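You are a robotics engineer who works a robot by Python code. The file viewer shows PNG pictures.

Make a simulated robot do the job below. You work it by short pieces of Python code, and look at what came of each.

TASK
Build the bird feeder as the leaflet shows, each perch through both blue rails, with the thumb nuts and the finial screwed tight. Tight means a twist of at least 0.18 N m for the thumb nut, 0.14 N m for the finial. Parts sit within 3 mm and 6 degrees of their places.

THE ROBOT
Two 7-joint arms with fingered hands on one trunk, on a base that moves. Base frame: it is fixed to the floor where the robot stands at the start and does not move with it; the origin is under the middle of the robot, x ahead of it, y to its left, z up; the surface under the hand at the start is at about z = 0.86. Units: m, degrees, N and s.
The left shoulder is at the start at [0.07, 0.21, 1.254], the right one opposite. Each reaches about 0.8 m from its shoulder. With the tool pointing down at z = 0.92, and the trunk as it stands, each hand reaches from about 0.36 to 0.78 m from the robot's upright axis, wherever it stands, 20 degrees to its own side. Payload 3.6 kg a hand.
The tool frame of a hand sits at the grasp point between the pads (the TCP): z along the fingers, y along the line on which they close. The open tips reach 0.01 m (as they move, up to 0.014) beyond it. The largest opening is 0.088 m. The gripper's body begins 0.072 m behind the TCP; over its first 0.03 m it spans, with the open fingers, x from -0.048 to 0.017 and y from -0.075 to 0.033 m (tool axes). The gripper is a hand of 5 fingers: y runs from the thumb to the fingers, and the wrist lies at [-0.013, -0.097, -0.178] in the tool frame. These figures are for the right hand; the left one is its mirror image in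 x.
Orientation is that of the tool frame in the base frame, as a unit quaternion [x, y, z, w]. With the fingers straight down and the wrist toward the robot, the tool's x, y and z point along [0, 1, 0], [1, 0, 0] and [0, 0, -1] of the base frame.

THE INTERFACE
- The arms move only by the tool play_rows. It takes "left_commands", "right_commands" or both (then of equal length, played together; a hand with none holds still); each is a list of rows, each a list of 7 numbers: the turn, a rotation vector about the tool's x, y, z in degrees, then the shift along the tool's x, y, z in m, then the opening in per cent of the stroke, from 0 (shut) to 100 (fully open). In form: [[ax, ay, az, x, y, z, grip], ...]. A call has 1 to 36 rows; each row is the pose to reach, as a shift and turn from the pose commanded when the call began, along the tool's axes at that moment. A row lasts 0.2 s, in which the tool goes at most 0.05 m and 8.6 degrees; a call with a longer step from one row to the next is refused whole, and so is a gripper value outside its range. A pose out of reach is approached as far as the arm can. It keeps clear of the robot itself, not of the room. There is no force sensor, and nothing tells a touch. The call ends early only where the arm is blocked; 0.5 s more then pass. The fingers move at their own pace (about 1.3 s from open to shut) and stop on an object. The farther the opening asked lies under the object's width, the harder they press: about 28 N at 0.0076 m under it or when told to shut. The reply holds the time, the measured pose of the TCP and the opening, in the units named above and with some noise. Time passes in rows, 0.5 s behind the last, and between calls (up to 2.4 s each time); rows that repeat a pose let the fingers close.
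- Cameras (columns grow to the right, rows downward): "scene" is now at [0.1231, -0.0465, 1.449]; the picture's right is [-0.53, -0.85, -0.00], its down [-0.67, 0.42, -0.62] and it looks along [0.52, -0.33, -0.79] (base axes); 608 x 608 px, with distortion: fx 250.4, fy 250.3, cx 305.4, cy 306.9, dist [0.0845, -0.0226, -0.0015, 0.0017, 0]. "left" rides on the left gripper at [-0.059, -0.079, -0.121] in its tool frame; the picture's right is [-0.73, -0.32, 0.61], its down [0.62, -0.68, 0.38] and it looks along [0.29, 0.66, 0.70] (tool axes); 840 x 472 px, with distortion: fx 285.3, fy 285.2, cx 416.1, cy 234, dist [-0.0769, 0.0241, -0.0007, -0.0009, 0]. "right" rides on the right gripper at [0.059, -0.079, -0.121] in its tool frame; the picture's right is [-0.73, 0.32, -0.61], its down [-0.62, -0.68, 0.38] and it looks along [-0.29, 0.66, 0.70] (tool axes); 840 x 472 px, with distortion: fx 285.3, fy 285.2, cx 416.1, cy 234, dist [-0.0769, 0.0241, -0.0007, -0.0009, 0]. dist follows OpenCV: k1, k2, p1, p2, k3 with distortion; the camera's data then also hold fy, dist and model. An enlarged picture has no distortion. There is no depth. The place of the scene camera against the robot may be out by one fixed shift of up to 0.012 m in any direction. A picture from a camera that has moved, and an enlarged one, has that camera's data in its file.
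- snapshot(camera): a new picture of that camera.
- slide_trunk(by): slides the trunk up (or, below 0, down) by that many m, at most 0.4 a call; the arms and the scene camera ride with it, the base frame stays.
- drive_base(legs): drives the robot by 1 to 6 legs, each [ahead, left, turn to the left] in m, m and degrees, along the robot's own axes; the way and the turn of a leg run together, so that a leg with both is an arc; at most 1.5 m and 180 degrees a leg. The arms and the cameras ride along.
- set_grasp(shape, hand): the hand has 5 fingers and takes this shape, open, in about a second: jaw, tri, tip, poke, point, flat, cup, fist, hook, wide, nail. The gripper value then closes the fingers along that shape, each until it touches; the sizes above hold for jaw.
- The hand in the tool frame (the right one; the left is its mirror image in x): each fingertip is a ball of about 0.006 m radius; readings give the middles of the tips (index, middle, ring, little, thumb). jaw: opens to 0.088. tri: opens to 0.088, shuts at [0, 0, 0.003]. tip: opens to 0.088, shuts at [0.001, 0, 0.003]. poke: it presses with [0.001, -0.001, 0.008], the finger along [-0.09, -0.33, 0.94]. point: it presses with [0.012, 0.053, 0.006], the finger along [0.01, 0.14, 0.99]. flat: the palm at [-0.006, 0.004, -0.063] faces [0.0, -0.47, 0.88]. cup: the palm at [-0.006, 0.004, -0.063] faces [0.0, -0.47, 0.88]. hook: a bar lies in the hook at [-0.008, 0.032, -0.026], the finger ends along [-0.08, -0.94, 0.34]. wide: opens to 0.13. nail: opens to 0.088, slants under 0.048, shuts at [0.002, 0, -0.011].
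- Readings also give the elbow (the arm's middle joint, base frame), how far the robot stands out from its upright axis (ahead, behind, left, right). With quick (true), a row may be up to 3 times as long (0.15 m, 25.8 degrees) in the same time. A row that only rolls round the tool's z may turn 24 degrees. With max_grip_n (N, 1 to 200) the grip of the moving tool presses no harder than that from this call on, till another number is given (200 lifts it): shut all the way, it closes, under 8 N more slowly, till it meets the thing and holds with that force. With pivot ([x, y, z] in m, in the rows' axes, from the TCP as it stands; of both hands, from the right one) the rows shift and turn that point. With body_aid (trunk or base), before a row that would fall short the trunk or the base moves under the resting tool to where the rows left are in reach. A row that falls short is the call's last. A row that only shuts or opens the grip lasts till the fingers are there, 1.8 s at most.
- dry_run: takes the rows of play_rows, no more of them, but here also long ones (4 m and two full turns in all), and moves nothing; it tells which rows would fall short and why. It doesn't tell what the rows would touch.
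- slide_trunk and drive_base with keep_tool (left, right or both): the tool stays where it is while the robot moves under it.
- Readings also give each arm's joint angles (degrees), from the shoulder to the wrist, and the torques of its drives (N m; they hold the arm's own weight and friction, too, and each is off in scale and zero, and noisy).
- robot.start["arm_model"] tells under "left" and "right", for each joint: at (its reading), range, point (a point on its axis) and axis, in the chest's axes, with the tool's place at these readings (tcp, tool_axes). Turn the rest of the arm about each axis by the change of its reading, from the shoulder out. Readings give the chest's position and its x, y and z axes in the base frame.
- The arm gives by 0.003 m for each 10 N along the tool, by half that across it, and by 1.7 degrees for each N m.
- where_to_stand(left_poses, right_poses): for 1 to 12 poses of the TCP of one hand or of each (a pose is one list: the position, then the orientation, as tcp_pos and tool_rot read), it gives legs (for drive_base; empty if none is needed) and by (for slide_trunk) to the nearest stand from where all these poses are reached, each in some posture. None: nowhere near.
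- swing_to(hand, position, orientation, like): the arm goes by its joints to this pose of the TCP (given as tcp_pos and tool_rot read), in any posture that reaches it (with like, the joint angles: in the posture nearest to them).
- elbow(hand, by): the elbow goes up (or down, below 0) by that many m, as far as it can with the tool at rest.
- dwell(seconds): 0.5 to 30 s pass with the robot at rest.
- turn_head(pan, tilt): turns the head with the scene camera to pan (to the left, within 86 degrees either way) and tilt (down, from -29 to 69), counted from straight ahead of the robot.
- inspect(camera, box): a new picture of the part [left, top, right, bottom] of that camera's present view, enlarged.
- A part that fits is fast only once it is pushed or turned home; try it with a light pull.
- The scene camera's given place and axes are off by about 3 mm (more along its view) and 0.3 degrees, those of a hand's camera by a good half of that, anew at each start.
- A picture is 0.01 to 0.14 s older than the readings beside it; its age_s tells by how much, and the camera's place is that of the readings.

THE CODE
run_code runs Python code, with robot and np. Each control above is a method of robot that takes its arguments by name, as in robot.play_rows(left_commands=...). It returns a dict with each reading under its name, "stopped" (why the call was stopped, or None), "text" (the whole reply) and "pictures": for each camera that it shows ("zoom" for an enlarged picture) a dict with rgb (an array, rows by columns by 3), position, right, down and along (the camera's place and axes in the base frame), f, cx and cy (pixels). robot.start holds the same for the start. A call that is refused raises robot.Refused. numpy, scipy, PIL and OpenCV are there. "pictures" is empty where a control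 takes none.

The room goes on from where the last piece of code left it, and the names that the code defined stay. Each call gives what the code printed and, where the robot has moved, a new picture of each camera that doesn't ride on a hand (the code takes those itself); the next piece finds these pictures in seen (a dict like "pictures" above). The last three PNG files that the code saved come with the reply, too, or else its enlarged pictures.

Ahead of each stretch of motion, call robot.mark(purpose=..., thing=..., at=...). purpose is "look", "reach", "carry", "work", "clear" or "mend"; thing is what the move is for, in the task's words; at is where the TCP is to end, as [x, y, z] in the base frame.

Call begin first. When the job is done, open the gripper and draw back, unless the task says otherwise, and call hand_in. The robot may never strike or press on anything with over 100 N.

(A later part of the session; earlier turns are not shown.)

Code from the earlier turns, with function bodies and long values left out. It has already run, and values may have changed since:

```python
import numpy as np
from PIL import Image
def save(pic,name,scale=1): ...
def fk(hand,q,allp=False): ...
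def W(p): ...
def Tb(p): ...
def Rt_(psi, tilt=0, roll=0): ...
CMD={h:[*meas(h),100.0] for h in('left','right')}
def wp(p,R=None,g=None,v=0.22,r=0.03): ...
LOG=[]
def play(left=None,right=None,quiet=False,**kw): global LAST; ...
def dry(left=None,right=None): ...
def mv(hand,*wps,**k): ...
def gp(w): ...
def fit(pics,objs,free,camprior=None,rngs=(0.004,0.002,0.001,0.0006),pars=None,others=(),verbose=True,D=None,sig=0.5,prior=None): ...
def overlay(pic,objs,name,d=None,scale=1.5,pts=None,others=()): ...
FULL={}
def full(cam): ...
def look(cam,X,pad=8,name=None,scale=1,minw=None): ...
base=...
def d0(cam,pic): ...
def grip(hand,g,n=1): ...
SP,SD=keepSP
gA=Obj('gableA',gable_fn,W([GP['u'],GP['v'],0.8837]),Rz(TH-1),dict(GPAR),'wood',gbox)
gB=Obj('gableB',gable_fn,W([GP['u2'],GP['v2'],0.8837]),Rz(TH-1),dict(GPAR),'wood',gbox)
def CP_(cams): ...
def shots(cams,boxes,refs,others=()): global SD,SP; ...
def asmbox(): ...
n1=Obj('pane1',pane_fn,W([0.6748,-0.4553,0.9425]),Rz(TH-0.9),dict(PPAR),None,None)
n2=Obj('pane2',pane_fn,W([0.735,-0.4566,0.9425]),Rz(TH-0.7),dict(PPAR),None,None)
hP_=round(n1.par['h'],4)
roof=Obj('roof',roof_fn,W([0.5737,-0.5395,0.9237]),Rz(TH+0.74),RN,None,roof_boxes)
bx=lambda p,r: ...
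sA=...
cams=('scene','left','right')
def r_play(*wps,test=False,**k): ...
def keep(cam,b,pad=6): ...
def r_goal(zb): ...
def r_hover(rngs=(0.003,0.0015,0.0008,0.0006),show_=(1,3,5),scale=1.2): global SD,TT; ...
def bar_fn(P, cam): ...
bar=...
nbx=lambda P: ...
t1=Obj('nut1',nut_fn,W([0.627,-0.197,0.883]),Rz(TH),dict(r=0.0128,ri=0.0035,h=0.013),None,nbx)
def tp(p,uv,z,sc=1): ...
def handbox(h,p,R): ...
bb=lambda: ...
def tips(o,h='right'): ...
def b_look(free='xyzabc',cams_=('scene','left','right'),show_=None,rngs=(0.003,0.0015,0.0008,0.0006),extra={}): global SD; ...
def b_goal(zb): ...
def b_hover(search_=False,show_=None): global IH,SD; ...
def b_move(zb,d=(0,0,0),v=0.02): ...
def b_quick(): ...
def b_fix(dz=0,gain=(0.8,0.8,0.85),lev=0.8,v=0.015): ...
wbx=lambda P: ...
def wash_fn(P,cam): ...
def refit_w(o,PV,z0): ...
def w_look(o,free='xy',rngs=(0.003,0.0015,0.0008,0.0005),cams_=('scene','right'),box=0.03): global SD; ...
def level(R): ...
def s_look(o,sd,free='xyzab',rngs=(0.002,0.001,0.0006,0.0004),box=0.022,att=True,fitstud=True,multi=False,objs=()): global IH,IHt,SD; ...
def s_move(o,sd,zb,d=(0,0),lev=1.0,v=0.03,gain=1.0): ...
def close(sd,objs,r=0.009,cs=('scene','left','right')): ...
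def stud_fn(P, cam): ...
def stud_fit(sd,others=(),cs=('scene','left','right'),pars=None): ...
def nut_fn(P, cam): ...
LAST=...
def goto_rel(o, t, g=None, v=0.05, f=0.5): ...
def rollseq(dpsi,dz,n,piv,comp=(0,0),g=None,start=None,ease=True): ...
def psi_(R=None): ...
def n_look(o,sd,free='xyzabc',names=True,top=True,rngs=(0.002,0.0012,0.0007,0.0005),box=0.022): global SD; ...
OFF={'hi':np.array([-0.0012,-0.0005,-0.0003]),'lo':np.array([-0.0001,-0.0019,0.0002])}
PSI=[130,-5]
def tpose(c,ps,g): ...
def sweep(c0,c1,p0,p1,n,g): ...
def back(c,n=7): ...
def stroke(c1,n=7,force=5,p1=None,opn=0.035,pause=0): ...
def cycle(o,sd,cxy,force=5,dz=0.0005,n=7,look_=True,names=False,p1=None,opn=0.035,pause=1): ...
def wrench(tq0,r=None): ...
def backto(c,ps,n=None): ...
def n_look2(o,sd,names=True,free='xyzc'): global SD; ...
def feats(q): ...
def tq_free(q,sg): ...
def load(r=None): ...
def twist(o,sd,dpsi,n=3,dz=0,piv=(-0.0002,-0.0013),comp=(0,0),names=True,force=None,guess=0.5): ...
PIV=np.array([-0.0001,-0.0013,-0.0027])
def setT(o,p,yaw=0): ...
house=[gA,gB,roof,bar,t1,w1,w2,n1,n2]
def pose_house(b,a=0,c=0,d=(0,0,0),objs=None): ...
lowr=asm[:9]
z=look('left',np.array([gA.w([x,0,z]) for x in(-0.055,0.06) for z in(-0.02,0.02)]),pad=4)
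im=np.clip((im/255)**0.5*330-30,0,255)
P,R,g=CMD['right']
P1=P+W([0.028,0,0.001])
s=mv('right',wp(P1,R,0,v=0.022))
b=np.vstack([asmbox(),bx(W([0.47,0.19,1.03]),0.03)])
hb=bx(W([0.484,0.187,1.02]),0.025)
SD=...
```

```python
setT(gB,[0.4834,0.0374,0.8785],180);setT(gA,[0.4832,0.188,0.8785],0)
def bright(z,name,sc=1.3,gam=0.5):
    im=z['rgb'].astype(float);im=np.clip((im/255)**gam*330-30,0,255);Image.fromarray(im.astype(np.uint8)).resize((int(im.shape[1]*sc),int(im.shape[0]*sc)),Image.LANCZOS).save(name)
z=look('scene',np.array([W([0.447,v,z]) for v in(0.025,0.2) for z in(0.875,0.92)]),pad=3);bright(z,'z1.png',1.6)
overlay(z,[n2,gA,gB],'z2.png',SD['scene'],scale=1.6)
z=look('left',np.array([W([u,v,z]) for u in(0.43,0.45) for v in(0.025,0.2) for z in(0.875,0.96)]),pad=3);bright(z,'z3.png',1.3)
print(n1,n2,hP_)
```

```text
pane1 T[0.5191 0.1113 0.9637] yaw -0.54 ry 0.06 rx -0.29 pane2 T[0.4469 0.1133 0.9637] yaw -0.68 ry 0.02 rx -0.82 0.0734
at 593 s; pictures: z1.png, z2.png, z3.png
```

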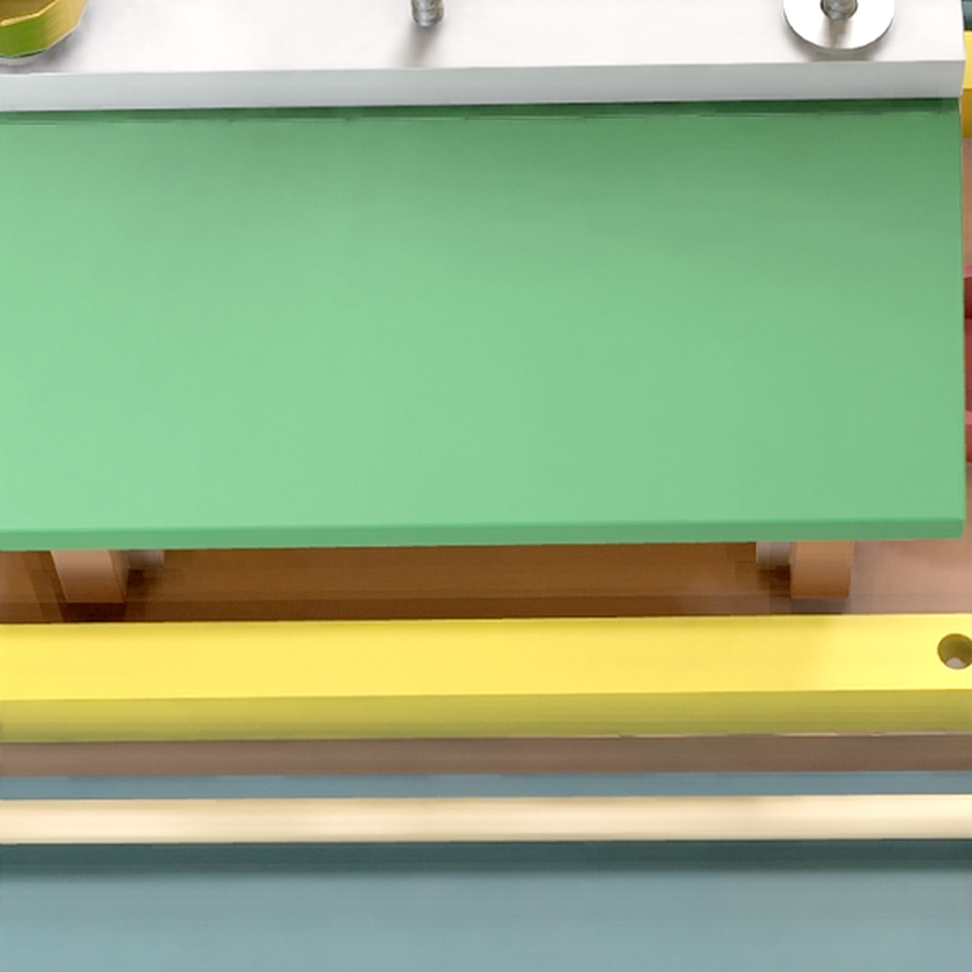

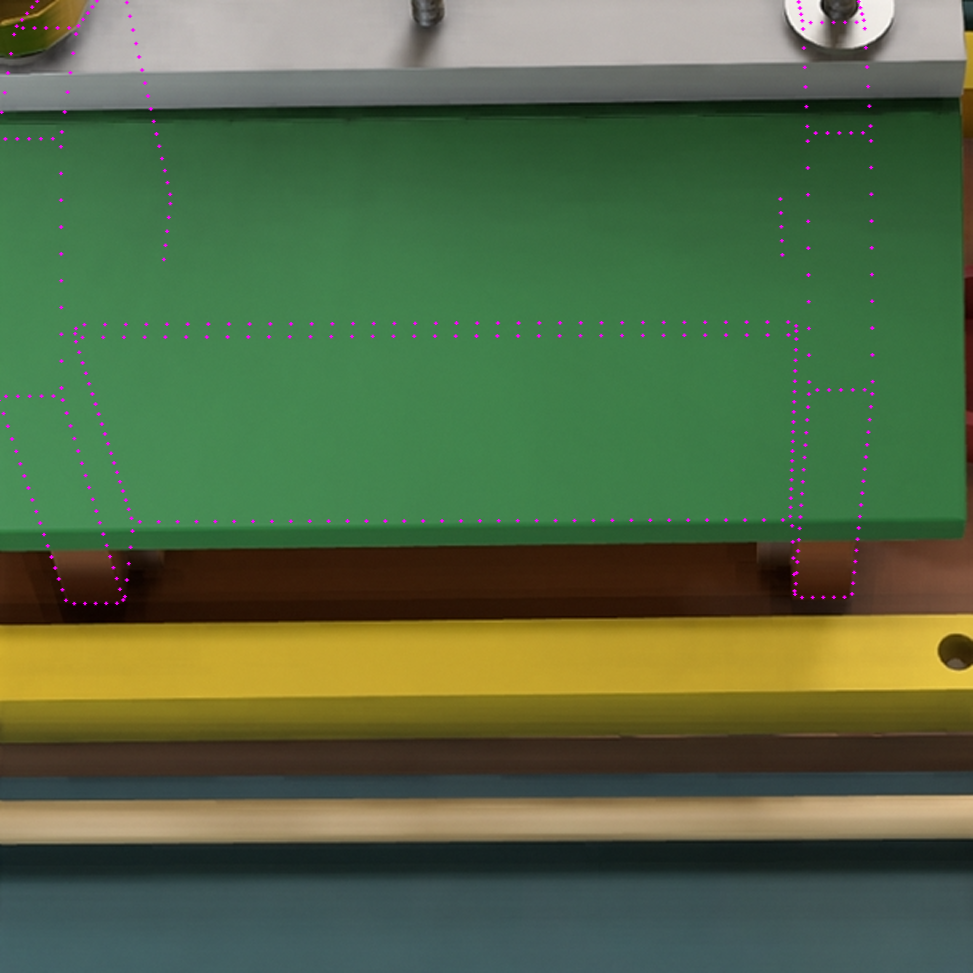

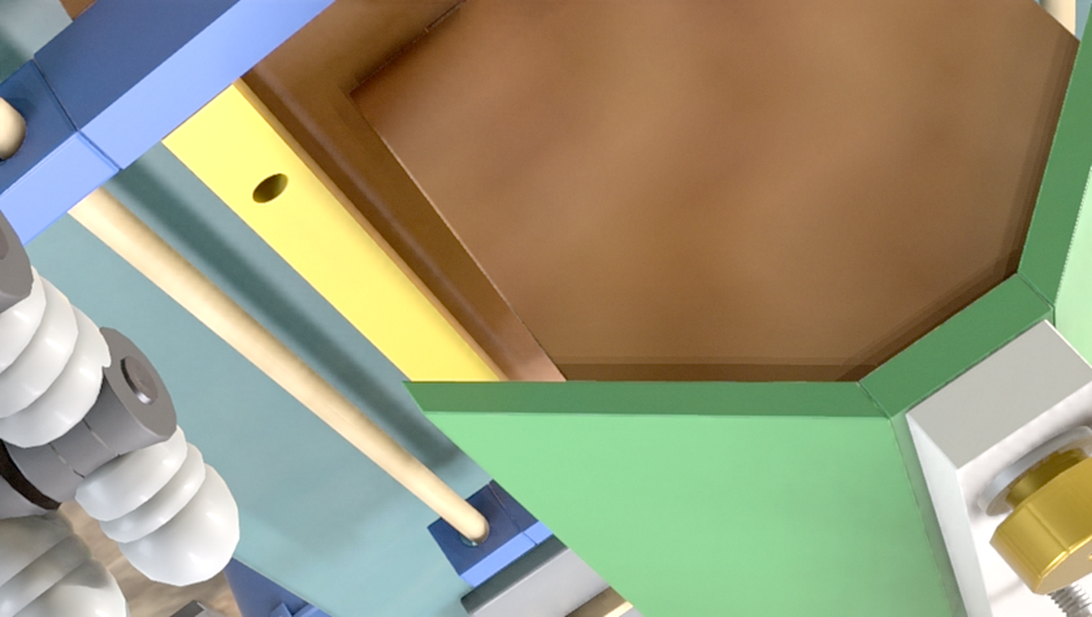

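```python
np.set_printoptions(linewidth=200,suppress=True)
for r,C in LOG[-26:]:
    if 'right_joint angles' not in r: continue
    q=np.array(r['right_joint angles']);dt=np.array(r['right_joint torques'])-tq_free(q,np.zeros(7));ft=np.array(r['right_fingertips'])*1000
    p,R,pts,axs=fk('right',q,True)
    print(r['time'],'psi %.0f'%psi_(C['right'][1]),'g %.0f'%C['right'][2],'open',r['right_opening'],'dt',dt.round(2),'az',axs[4:,2].round(2),'tips',ft[0].round(1),ft[1].round(1),ft[4].round(1))
```

```text
512.0 psi 130 g 41 open 0.0351 dt [-0.51 -0.71  0.13 -0.11 -0.01 -0.07 -0.07] az [-0.09 -0.58 -0.8 ] tips [ 7.9 23.9  2.6] [-7.1 23.6  2.4] [  0.2 -24.8   2.8]
516.3 psi -5 g 40 open 0.0341 dt [ 0.37 -0.   -0.08  0.04  0.05  0.01 -0.01] az [-0.34  0.57 -0.79] tips [ 6.7 23.5  3.5] [-7.1 23.5  4.3] [  0.4 -24.6   3.2]
522.2 psi -5 g 40 open 0.035 dt [ 0.02  0.09  0.04 -0.02  0.04  0.01  0.01] az [-0.32  0.57 -0.8 ] tips [ 7.9 22.6  3.3] [-7.3 23.9  4.2] [  0.5 -23.8   2.1]
527.9 psi -5 g 40 open 0.0336 dt [ 0.23  0.04 -0.07  0.09 -0.    0.02 -0.01] az [-0.34  0.57 -0.79] tips [ 7.4 23.   3.9] [-6.7 22.9  3.9] [ -0.1 -25.7   3.6]
533.6 psi -5 g 40 open 0.0353 dt [ 0.06 -0.09 -0.    0.03 -0.    0.02 -0.02] az [-0.32  0.57 -0.8 ] tips [ 8.  23.8  2.7] [-7.2 23.9  4.5] [ -0.1 -24.9   2.3]
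539.8 psi -5 g 40 open 0.0347 dt [ 0.12  0.01 -0.12 -0.05  0.    0.01 -0.  ] az [-0.35  0.57 -0.8 ] tips [ 7.5 23.   4.1] [-6.6 23.6  3.3] [ -1.1 -25.8   2.7]
545.8 psi -5 g 40 open 0.0338 dt [ 0.22  0.31 -0.07  0.03  0.01 -0.01 -0.01] az [-0.33  0.57 -0.79] tips [ 6.7 23.9  3.9] [-6.9 22.9  3.1] [ -0.2 -25.1   3.3]
552.2 psi -5 g 40 open 0.0334 dt [ 0.22  0.09  0.13 -0.06 -0.01 -0.   -0.02] az [-0.33  0.57 -0.79] tips [ 9.1 24.1  3.9] [-6.9 22.9  3.1] [ -0.4 -23.9   3.2]
558.4 psi -5 g 40 open 0.0342 dt [ 0.26  0.13 -0.09  0.23  0.02  0.    0.01] az [-0.35  0.57 -0.79] tips [ 8.  22.9  4.2] [-8.  23.2  2.5] [ -0.9 -24.3   2.4]
564.3 psi -5 g 40 open 0.0352 dt [ 0.18 -0.02 -0.04 -0.06  0.04 -0.01 -0.  ] az [-0.33  0.57 -0.8 ] tips [ 7.6 24.   3.6] [-7.4 22.9  2.7] [  0.2 -24.9   1.6]
569.1 psi -5 g 0 open 0.0179 dt [-0.33  0.4   0.17  0.06 -0.   -0.08  0.07] az [-0.33  0.57 -0.79] tips [ 8.5 10.9  3.8] [-8.3 15.   3.3] [ -0.5 -17.7   2.3]
570.6 psi -5 g 40 open 0.0344 dt [ 0.13  0.13 -0.09  0.18 -0.01 -0.    0.03] az [-0.33  0.57 -0.8 ] tips [ 7.1 22.8  2.2] [-8.2 22.7  2.8] [  0.2 -24.3   3.6]
572.2 psi 70 g 40 open 0.0343 dt [-0.48  0.62  0.01 -0.17  0.02  0.03 -0.03] az [-0.35  0.18 -0.8 ] tips [ 7.1 22.8  2.2] [-8.2 22.7  2.8] [  0.2 -24.3   3.6]
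572.8 psi 70 g 40 open 0.0343 dt [ 0.78  0.63  0.    0.16  0.03 -0.05 -0.03] az [-0.35  0.18 -0.8 ] tips [ 7.1 22.8  2.2] [-8.2 22.7  2.8] [  0.2 -24.3   3.6]
575.3 psi 70 g 0 open 0.018 dt [ 1.94  0.56  0.62  0.31 -0.01  0.14  0.01] az [-0.35  0.18 -0.8 ] tips [ 7.1 14.6  3.6] [-7.1 13.7  3.4] [  0.  -16.    2.2]
576.5 psi 50 g 0 open 0.0176 dt [ 2.46 -0.74  0.71 -0.01 -0.1   0.1   0.11] az [-0.4   0.51 -0.8 ] tips [ 7.1 14.6  3.6] [-7.1 13.7  3.4] [ -0.4 -15.9   2.2]
577.7 psi 30 g 0 open 0.0175 dt [ 0.35 -0.64  0.27 -0.25 -0.05 -0.02 -0.01] az [-0.39  0.6  -0.79] tips [ 7.1 14.6  3.6] [-7.9 13.1  3.7] [  0.  -16.2   2. ]
579.1 psi -5 g 0 open 0.0163 dt [-1.18 -0.27 -0.41 -0.17  0.12 -0.18  0.01] az [-0.34  0.57 -0.8 ] tips [ 7.1 14.6  3.6] [-6.1 12.5  3.1] [  0.  -16.2   2. ]
580.9 psi -5 g 40 open 0.0343 dt [ 0.62 -0.06  0.02  0.06 -0.   -0.02  0.01] az [-0.34  0.57 -0.8 ] tips [ 7.7 23.4  4.2] [-7.2 23.   3.2] [ -0.8 -24.9   3.5]
583.8 psi 126 g 40 open 0.0345 dt [-0.71  0.35 -0.05 -0.   -0.02 -0.01 -0.07] az [-0.09 -0.57 -0.8 ] tips [ 7.7 23.4  4.2] [-7.2 23.   3.2] [ -0.8 -24.9   3.5]
585.4 psi 126 g 0 open 0.0159 dt [ 0.11 -0.78  0.15  0.15  0.06 -0.   -0.01] az [-0.09 -0.57 -0.8 ] tips [ 7.9 14.4  3.4] [-6.9 12.8  3.4] [ -1.5 -17.1   2.5]
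586.7 psi 101 g 0 open 0.0152 dt [0.68 0.47 0.11 0.08 0.   0.18 0.12] az [-0.16 -0.4  -0.8 ] tips [ 8.5 13.4  4.1] [-6.9 12.8  3.4] [ -2.2 -16.7   2.2]
587.9 psi 86 g 0 open 0.0152 dt [ 0.44 -0.7  -0.14 -0.14  0.08 -0.16  0.14] az [-0.25 -0.19 -0.8 ] tips [ 8.5 13.4  4.1] [-6.9 12.8  3.4] [ -1.  -16.1   1.9]
589.3 psi 66 g 0 open 0.0135 dt [-1.09 -0.76 -0.26 -0.26 -0.03 -0.18  0.16] az [-0.41  0.25 -0.8 ] tips [ 5.  12.9  3.3] [-8.6 11.   2.5] [ -1.6 -17.    2.8]
590.7 psi 46 g 0 open 0.0045 dt [-0.23  0.05 -0.41  0.83  0.22 -0.03  0.05] az [-0.39  0.53 -0.8 ] tips [7.3 7.  3.3] [-7.9  6.   1.6] [ 0.4 -1.7  1. ]
592.9 psi 46 g 0 open 0.0 dt [ 1.09 -0.26  0.11  0.09  0.08 -0.07 -0.08] az [-0.37  0.49 -0.8 ] tips [7.3 7.  3.3] [-8.   3.9  2.3] [ 0.9 -0.4  0.7]
at 593 s; pictures: none, as the robot has not moved
```

```python
for i in range(6):
    r=robot.snapshot(camera='scene');print(r.get('time'),r.get('right_joint torques'),r.get('right_joint angles'))
print(list(r.keys()))
print(OFF,PIV,PSI)
n_look2(t1,sA)
```

```text
None None None
None None None
None None None
None None None
None None None
None None None
['stopped', 'text', 'taken', 'pictures']
{'hi': array([-0.0011, -0.0012, -0.0006]), 'lo': array([ 0.0006, -0.0011, -0.0003])} [-0.0001 -0.0013 -0.0027] [130, -5]
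nut1 T[0.4829 0.1876 1.0297] yaw -8.38 ry -1.11 rx -0.11 | in true tool [ 20.9 -22.7  -2.2] true-cmd [ 0.  -0.1 -0.6] psi 46.0
   bar T[0.4838 0.1134 1.013 ] yaw 0.73 ry 0.02 rx 0.09 | roof T[0.4852 0.1139 1.0022] yaw 0.42 ry 1.17 rx -0.31 | gableA T[0.4832 0.188  0.8785] yaw 0.00 ry -0.33 rx 0.06 | gableB T[0.4834 0.0377 0.8785] yaw -180.00 ry 0.14 rx 0.20
nut1 T[0.4828 0.1875 1.0298] yaw -15.01 ry -1.11 rx -0.11 scores [225, 225, 223, 225, 214]
at 593 s; pictures: z1.png, z2.png, z3.png
```

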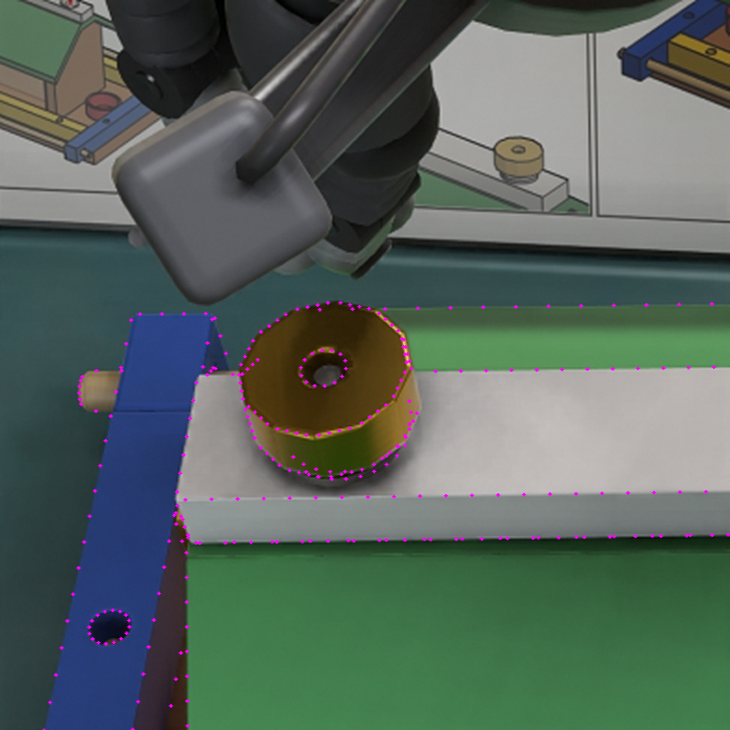

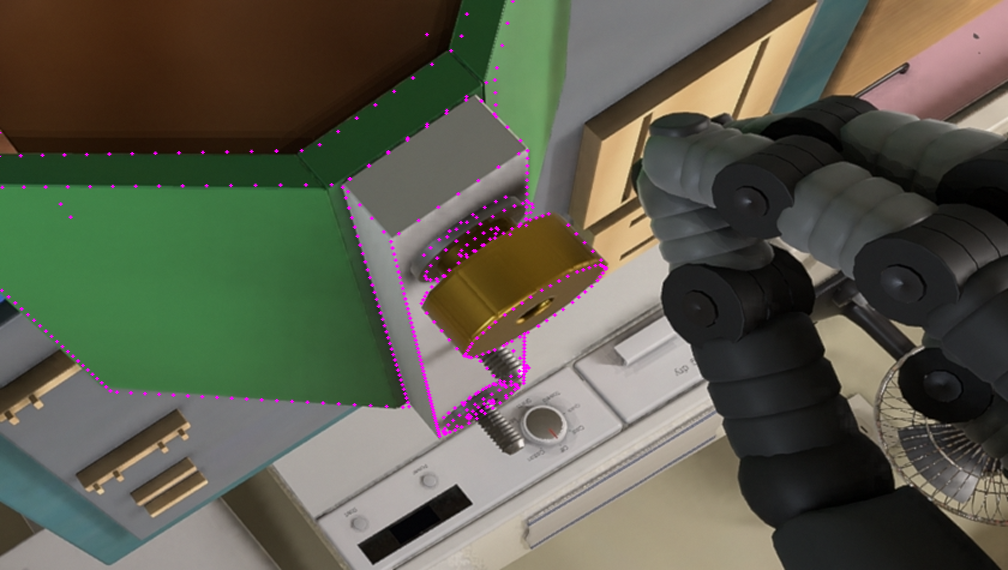

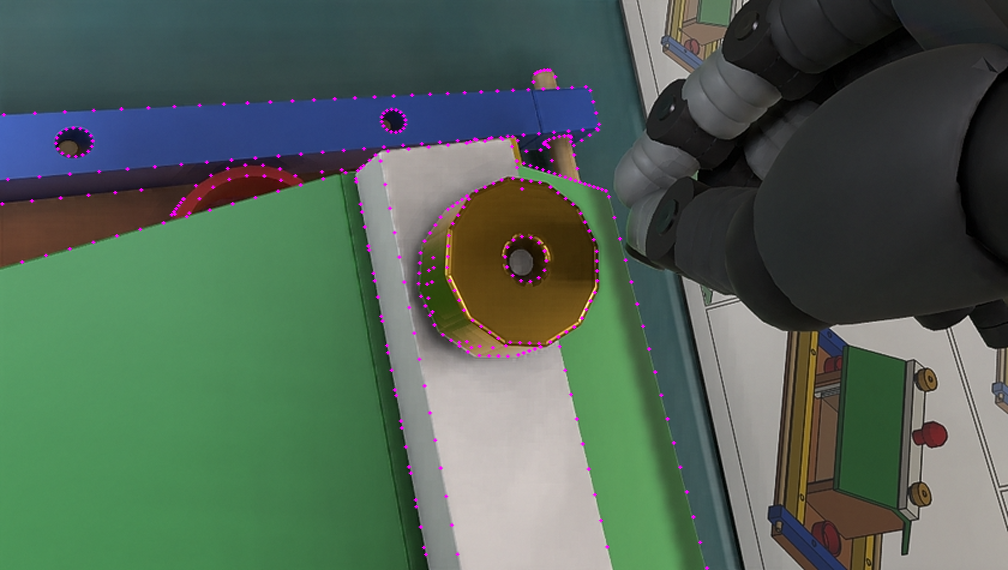

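```python
t1.R=level(t1.R);c=t1.p.copy()
Pg,Rg,_=tpose(c+Rt_(20)@[0.0005,0,0],20,gp(0.035));P,R,g=CMD['right']
robot.mark(purpose="reach",thing="left thumb nut",at=Pg.tolist())
s=mv('right',wp(P+[0,0,0.02]+W([-0.003,0,0]),Rt_(42),gp(0.008),v=0.08,r=0.008),wp(Pg+[0,0,0.021],Rt_(22),gp(0.036),v=0.07,r=0.006),wp(Pg,Rg,gp(0.036),v=0.04))
for p,R_,g_ in s: print(Tb(p).round(4),round(psi_(R_)),round(g_))
dry(right=s)
```

```text
[0.5121 0.1895 1.0379] 44 4
[0.5072 0.1895 1.0472] 40 12
[0.4988 0.1896 1.0482] 33 23
[0.4894 0.1896 1.0483] 26 34
[0.4854 0.1897 1.0472] 22 40
[0.4836 0.1897 1.0416] 21 41
[0.4836 0.1897 1.0339] 21 41
[0.4836 0.1897 1.0274] 20 41
every row is in reach
right fingertips at the last pose, as now bent (base frame): [[0.526, 0.03, 1.024], [0.522, 0.015, 1.024], [0.515, 0.001, 1.081], [0.514, -0.008, 1.086], [0.519, 0.024, 1.026]]
at 593 s; pictures: scene
```

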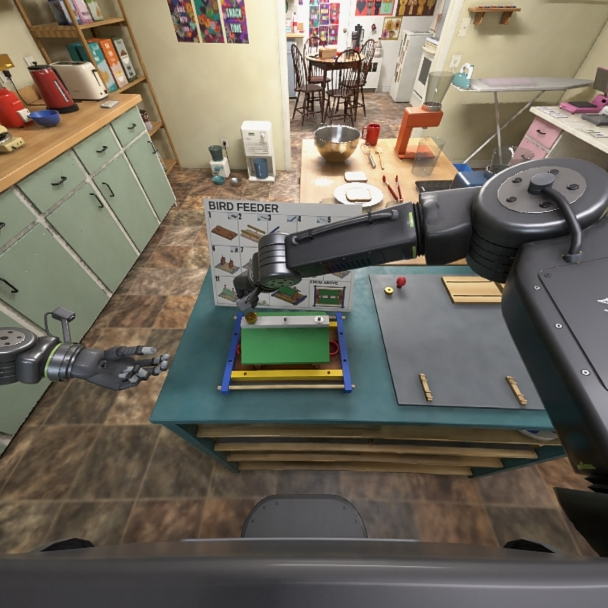

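```python
r=play(right=s,max_grip_n=25);n_look(t1,sA,free='xyzc');load();print(LAST['right_fingertips'])
```

```text
t 595.0 stopped: None
  right T [0.4827 0.189  1.0276] err mm [-0.9 -0.6  0.2] deg [0.1  0.21 0.22] open 0.0361 q [104.0, 3.1, -113.3, 101.3, 59.0, -60.2, 92.1] tq [18.1, 1.08, 3.9, -1.23, -0.31, -0.06, 0.06]
nut1 T[0.4829 0.1875 1.0297] yaw -14.70 ry 0.00 rx 0.00 | in true tool [-1.3 -2.  -1.3] true-cmd [ 0.8 -0.2  1. ] psi 20.0
   bar T[0.4839 0.1134 1.013 ] yaw 0.76 ry 0.04 rx 0.11 | roof T[0.4851 0.1138 1.0022] yaw 0.40 ry 1.20 rx -0.25 | gableA T[0.4832 0.188  0.8785] yaw -0.00 ry -0.41 rx 0.11 | gableB T[0.4835 0.0379 0.8785] yaw -180.00 ry -0.07 rx 0.44
dtau [-0.51 -0.79 -0.17  0.01 -0.02 -0.05  0.04] F [ 0.2  0.5 -0.8] M [-0.034 -0.055 -0.072] sdMz 0.071
[[0.0066, 0.0239, 0.0023], [-0.0072, 0.0234, 0.0031], [-0.0211, -0.0064, -0.0457], [-0.0304, -0.0071, -0.0517], [-0.0002, -0.025, 0.0025]]
at 595 s; pictures: scene, z1.png, z2.png, z3.png
```

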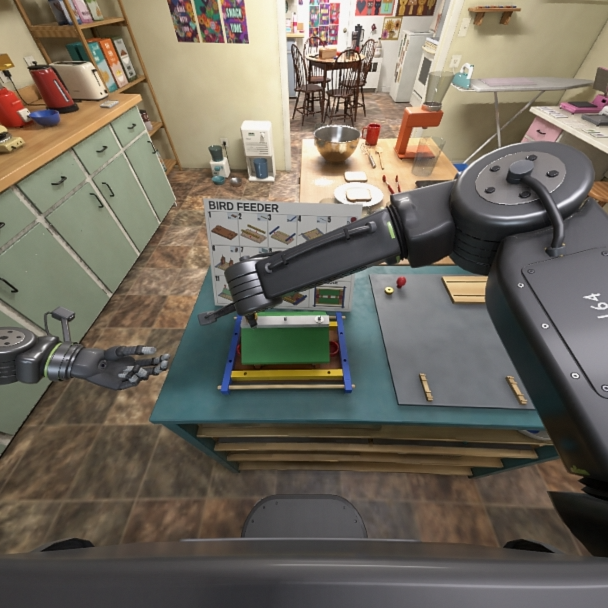

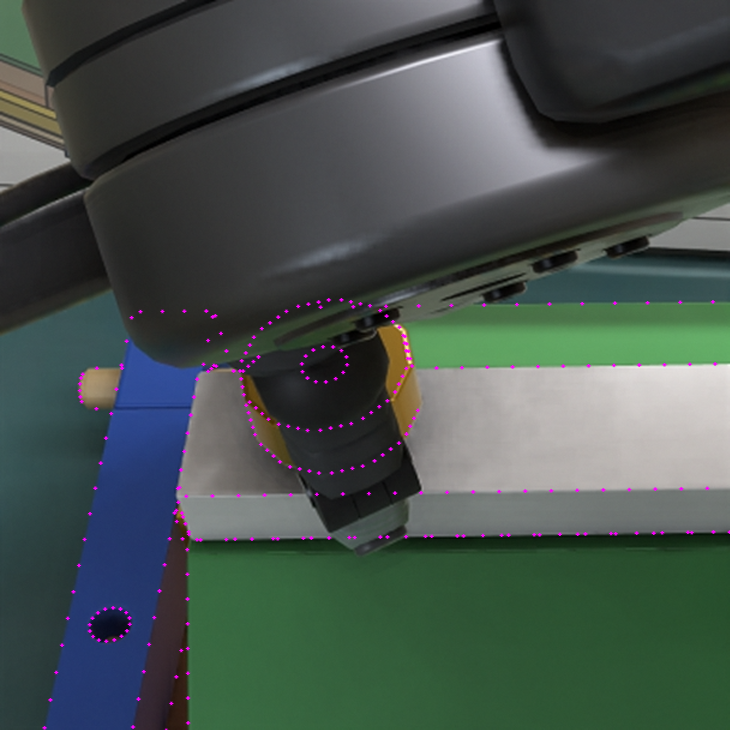

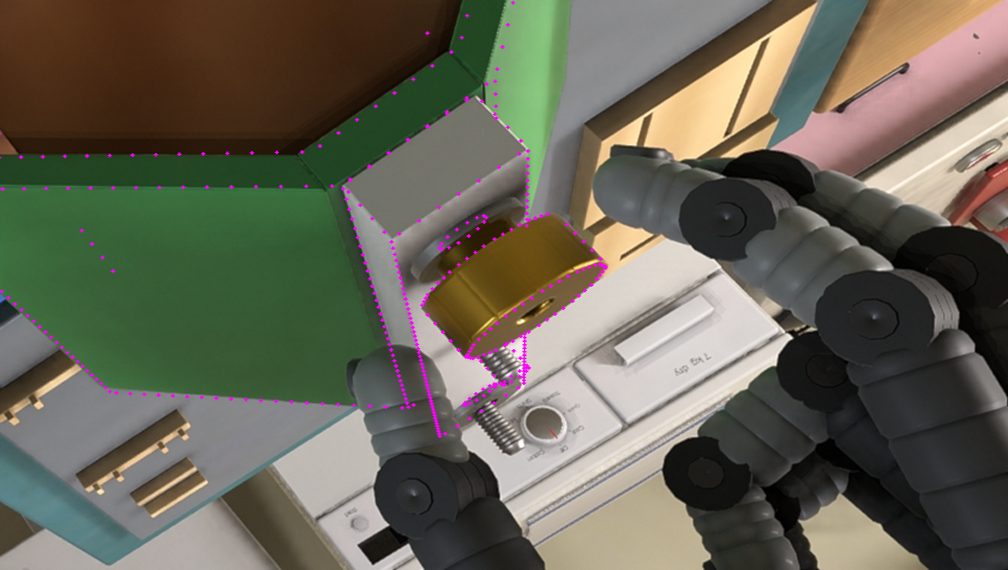

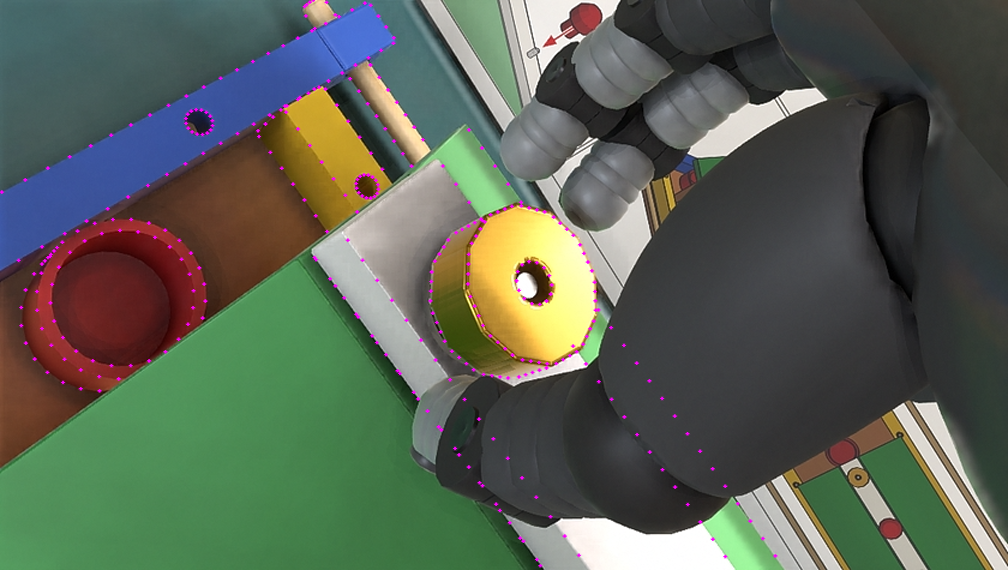

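```python
P,R,g=CMD['right'];P1=P+R@[-0.0005,-0.0006,0.0012]
robot.mark(purpose="work",thing="left thumb nut (check that it is tight)",at=P1.tolist())
r=play(right=[(P1,R,g),(P1,R,0)],max_grip_n=24);n_look(t1,sA,free='xyzc');load();print(LAST['right_fingertips'])
```

```text
t 596.9 stopped: None
  right T [0.4839 0.1883 1.0256] err mm [ 0.7 -0.7 -0.6] deg [0.05 0.1  0.22] open 0.0132 q [103.8, 3.3, -113.5, 101.4, 58.6, -60.1, 92.2] tq [19.24, 0.93, 4.23, -1.09, -0.29, 0.08, 0.1]
nut1 T[0.4832 0.1888 1.0296] yaw -12.77 ry 0.00 rx 0.00 | in true tool [ 1.5 -1.2 -3.3] true-cmd [ 1.7 -1.1  0.1] psi 20.0
   bar T[0.484  0.1144 1.0131] yaw 0.66 ry 0.03 rx -0.03 | roof T[0.4852 0.1148 1.0023] yaw 0.33 ry 1.44 rx -0.50 | gableA T[0.4832 0.1883 0.8785] yaw 0.00 ry -0.25 rx -0.26 | gableB T[0.4834 0.0381 0.8785] yaw -180.00 ry 0.10 rx 0.70
dtau [ 0.61 -0.9   0.16  0.13 -0.    0.1   0.08] F [-0.2  0.8 -0.1] M [-0.01  -0.033 -0.076] sdMz 0.071
[[0.0095, 0.0124, 0.0038], [-0.0088, 0.0115, 0.002], [-0.0211, -0.006, -0.0502], [-0.0305, -0.0063, -0.0574], [-0.001, -0.0159, 0.0026]]
at 597 s; pictures: scene, z1.png, z2.png, z3.png
```

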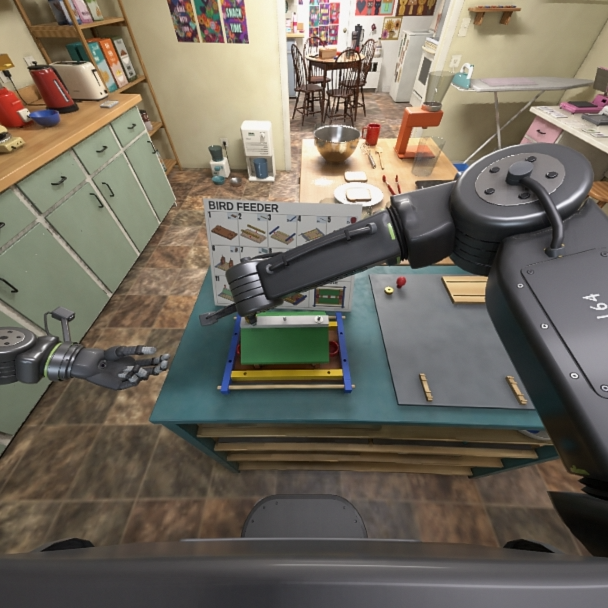

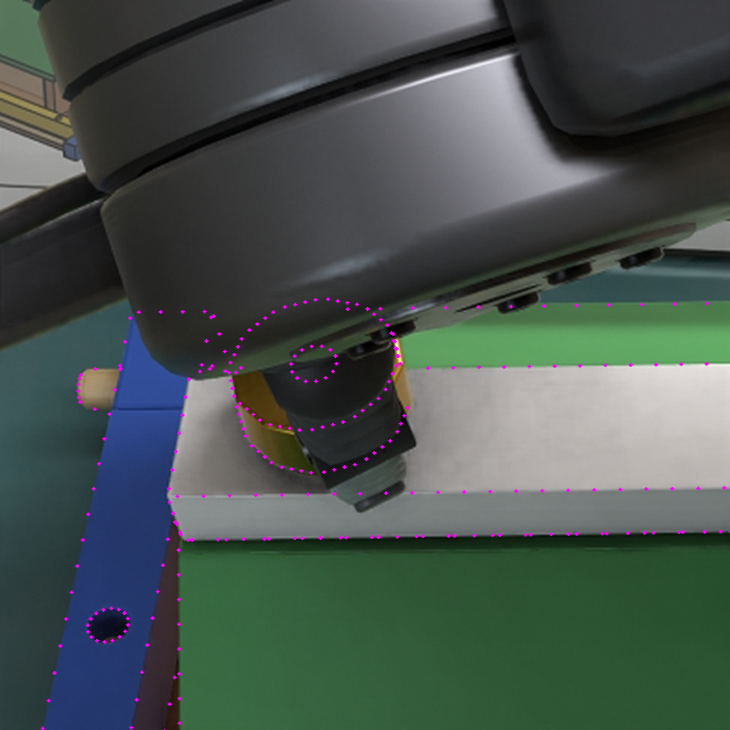

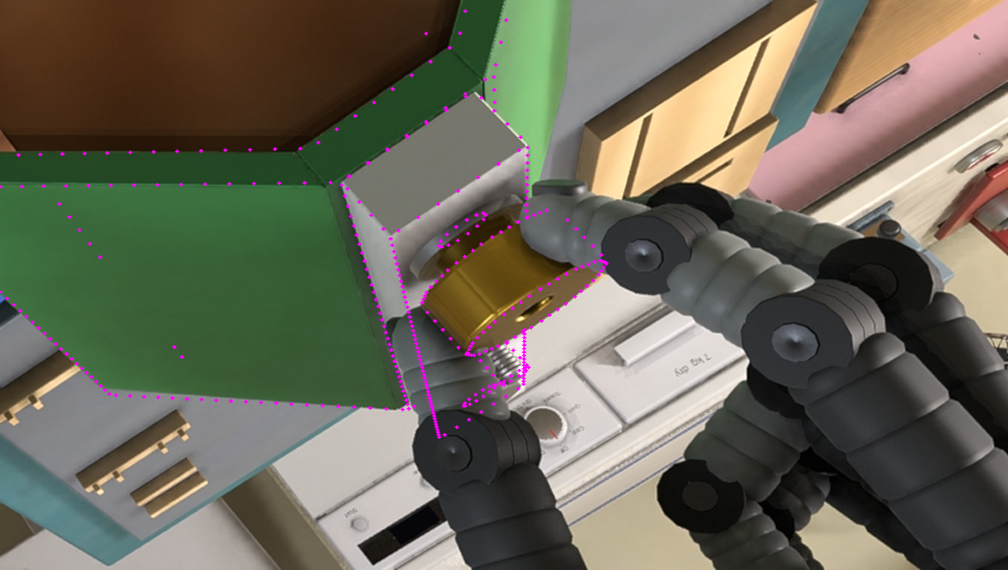

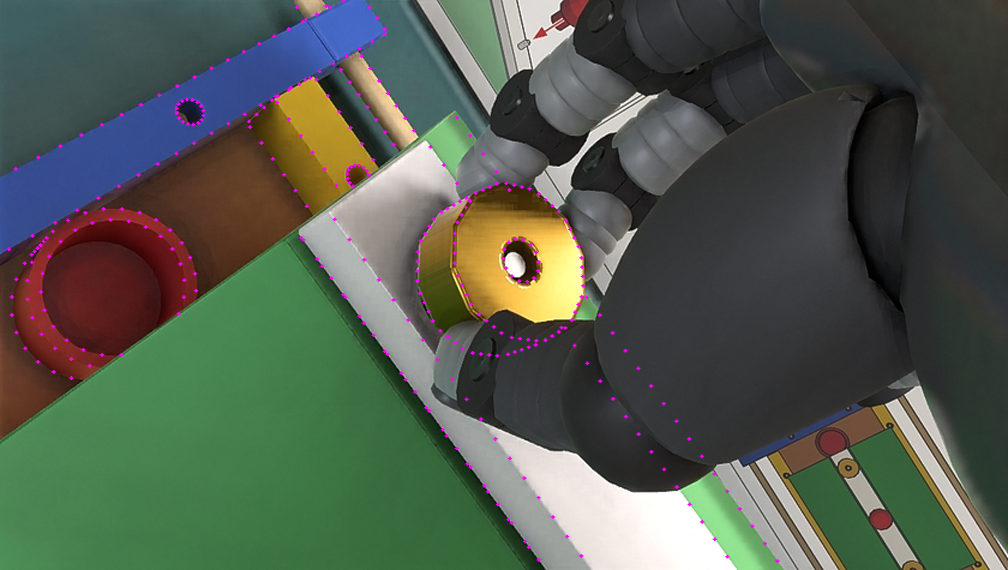

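```python
P,R,g=CMD['right'];P1=P+R@[0.0022,0,-0.0003]
r=play(right=[(P,R,gp(0.029)),(P+0.6*(P1-P),R,gp(0.029)),(P1,R,gp(0.029))],max_grip_n=24);n_look(t1,sA,free='xyzc',names=False);load();print(LAST['right_fingertips'])
```

```text
t 598.7 stopped: None
  right T [0.483  0.1894 1.0259] err mm [ 0.5 -1.6 -0.6] deg [0.1  0.21 0.38] open 0.0285 q [103.8, 2.9, -113.3, 101.3, 58.7, -60.3, 92.2] tq [18.14, 1.27, 4.23, -1.26, -0.3, -0.06, 0.07]
nut1 T[0.483  0.1882 1.0297] yaw -12.72 ry 0.00 rx 0.00 | in true tool [-1.8 -1.1 -2.8] true-cmd [ 1.  -0.8  0.3] psi 20.0
   bar T[0.4839 0.114  1.013 ] yaw 0.71 ry 0.03 rx 0.07 | roof T[0.485  0.1145 1.0023] yaw 0.32 ry 1.45 rx -0.46 | gableA T[0.4831 0.1884 0.8785] yaw 0.00 ry -0.04 rx -0.24 | gableB T[0.4834 0.0381 0.8785] yaw -180.00 ry 0.02 rx 0.63
dtau [-0.45 -0.59  0.16 -0.03 -0.01 -0.04  0.05] F [-0.1  0.3  0.2] M [-0.035 -0.035 -0.085] sdMz 0.071
[[0.0086, 0.0202, 0.0039], [-0.0075, 0.0211, 0.0034], [-0.0211, -0.0061, -0.0471], [-0.0303, -0.0067, -0.0513], [-0.0005, -0.0212, 0.0028]]
at 599 s; pictures: scene, 2256_zoom.png, 2258_zoom.png, 2259_zoom.png
```

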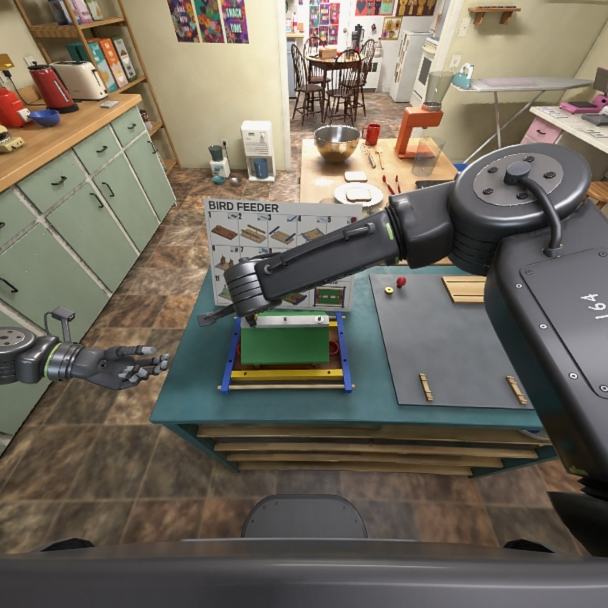

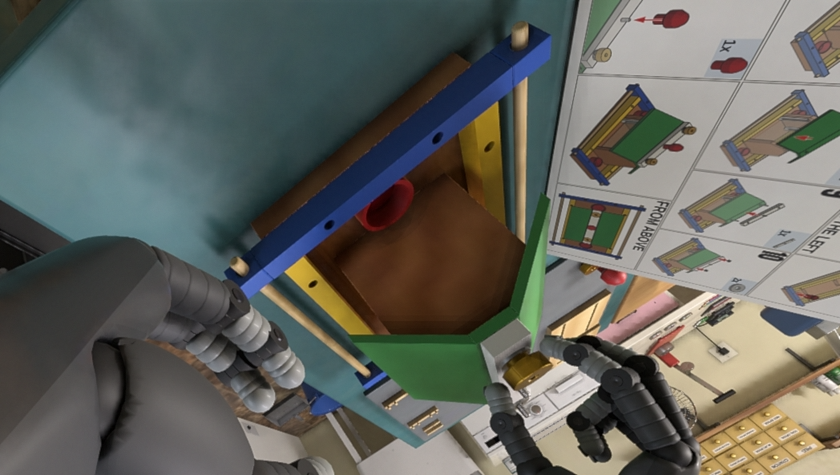

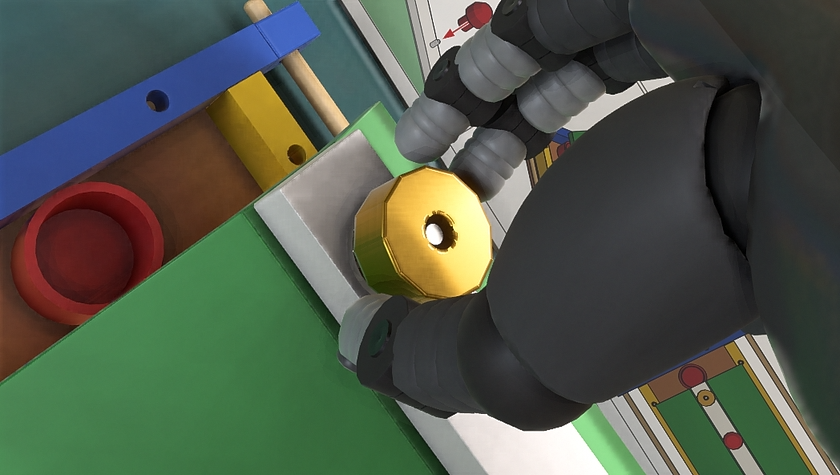

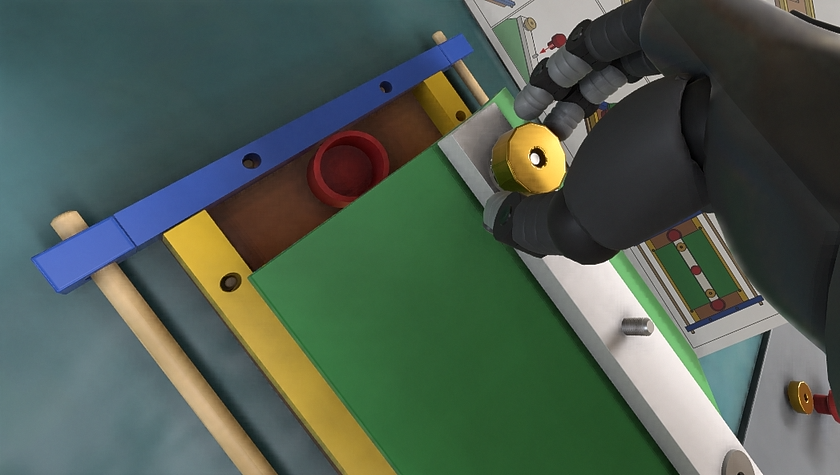

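```python
def hold(r=None):
    r=r or LAST;ft=np.array(r['right_fingertips'])[[0,1,4],:2]*1000
    A=2*(ft[1:]-ft[0]);b=(ft[1:]**2).sum(1)-(ft[0]**2).sum();c=np.linalg.solve(A,b)
    print('tips',ft.round(1).tolist(),'centre',c.round(1),'R',np.linalg.norm(ft[0]-c).round(1),'open',r['right_opening'])
r=play(right=grip('right',0),max_grip_n=24);n_look(t1,sA,free='xyzc');load();hold()
```

```text
t 600.1 stopped: None
  right T [0.4829 0.1897 1.0257] err mm [ 0.4 -1.3 -0.8] deg [0.1  0.21 0.22] open 0.015 q [103.8, 2.9, -113.3, 101.3, 58.7, -60.4, 92.4] tq [19.28, 2.37, 3.9, -1.62, -0.27, -0.22, -0.14]
nut1 T[0.4827 0.1872 1.0297] yaw -12.63 ry 0.00 rx 0.00 | in true tool [-2.9 -1.7 -3.2] true-cmd [ 0.9 -0.5  0. ] psi 20.0
   bar T[0.484  0.1131 1.0127] yaw 0.85 ry 0.07 rx 0.24 | roof T[0.4849 0.1135 1.0023] yaw 0.36 ry 1.24 rx -0.34 | gableA T[0.4832 0.1881 0.8785] yaw 0.00 ry -0.12 rx 0.28 | gableB T[0.4835 0.0381 0.8785] yaw -180.00 ry -0.12 rx 0.52
dtau [ 0.69  0.51 -0.17 -0.39  0.02 -0.2  -0.16] F [ 0.1 -1.7  1. ] M [-0.013  0.075  0.134] sdMz 0.071
tips [[7.7, 11.8], [-7.9, 13.9], [1.7, -15.0]] centre [-1.8 -0.1] R 15.3 open 0.015
at 600 s; pictures: scene, z1.png, z2.png, z3.png
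```

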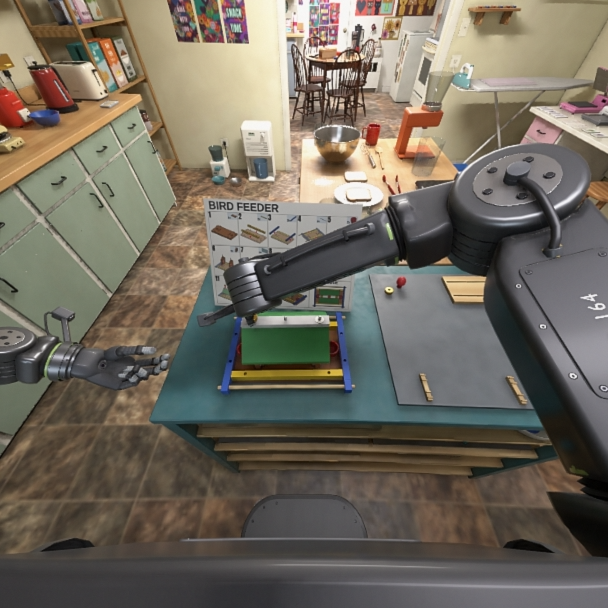

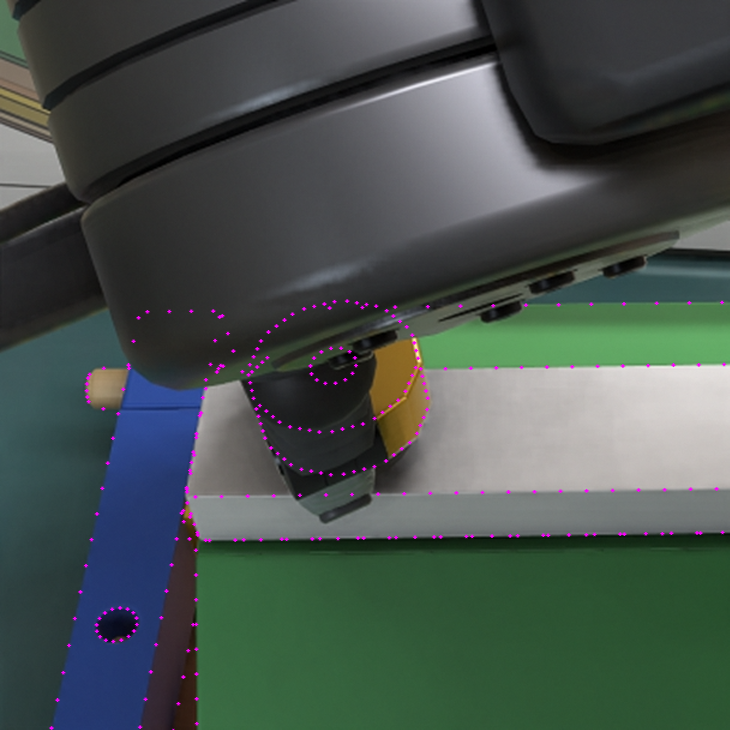

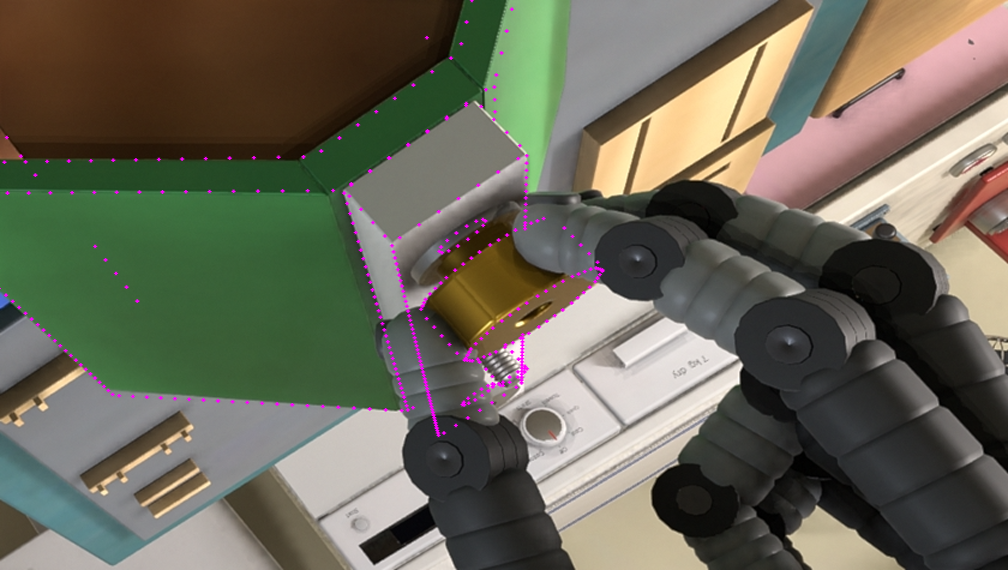

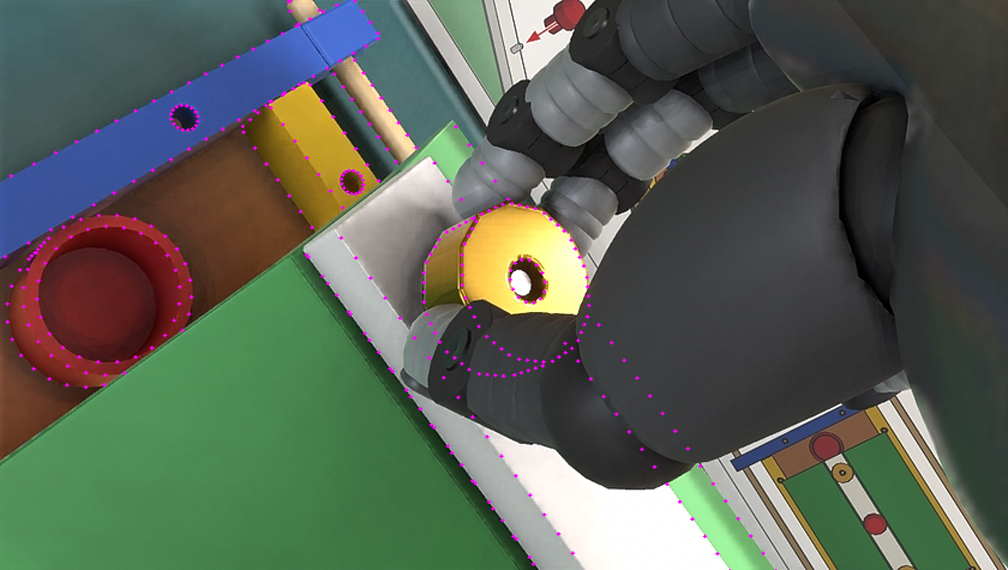

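```python
twist(t1,sA,-12,n=3,piv=(-0.0025,-0.0015),guess=0.3);hold()
```

```text
nut1 T[0.4837 0.1859 1.0294] yaw -26.74 ry 0.00 rx 0.00 | in true tool [-5.7 -0.2 -1.9] true-cmd [0.1 0.8 1.1] psi 8.0
   bar T[0.4843 0.1129 1.0132] yaw 0.92 ry 0.25 rx 1.07 | roof T[0.4854 0.1118 1.0028] yaw 0.44 ry 1.24 rx 0.27 | gableA T[0.4831 0.1875 0.8785] yaw 0.00 ry 0.13 rx 1.01 | gableB T[0.4835 0.0381 0.8785] yaw -180.00 ry -0.02 rx 0.60
nut1 T[0.4849 0.1846 1.0292] yaw -28.15 ry 0.00 rx 0.00 scores [96, 104, 103, 94, 99]
opening 0.0136 tips [0.0067, 0.0092, 0.0012] [-0.0043, 0.016, 0.0043] [-0.0022, -0.0138, 0.0014] tq [17.72, 3.66, 2.54, -1.51, -0.07, -0.73, -0.15]
dtau [-0.74  1.73 -1.47 -0.28  0.24 -0.65 -0.17] F [ 0.5 -3.6 -1.1] M [-0.001  0.046  0.058] sdMz 0.072
tips [[6.7, 9.2], [-4.3, 16.0], [-2.2, -13.8]] centre [-6.   0.9] R 15.2 open 0.0136
at 601 s; pictures: scene, z1.png, z2.png, z3.png
```

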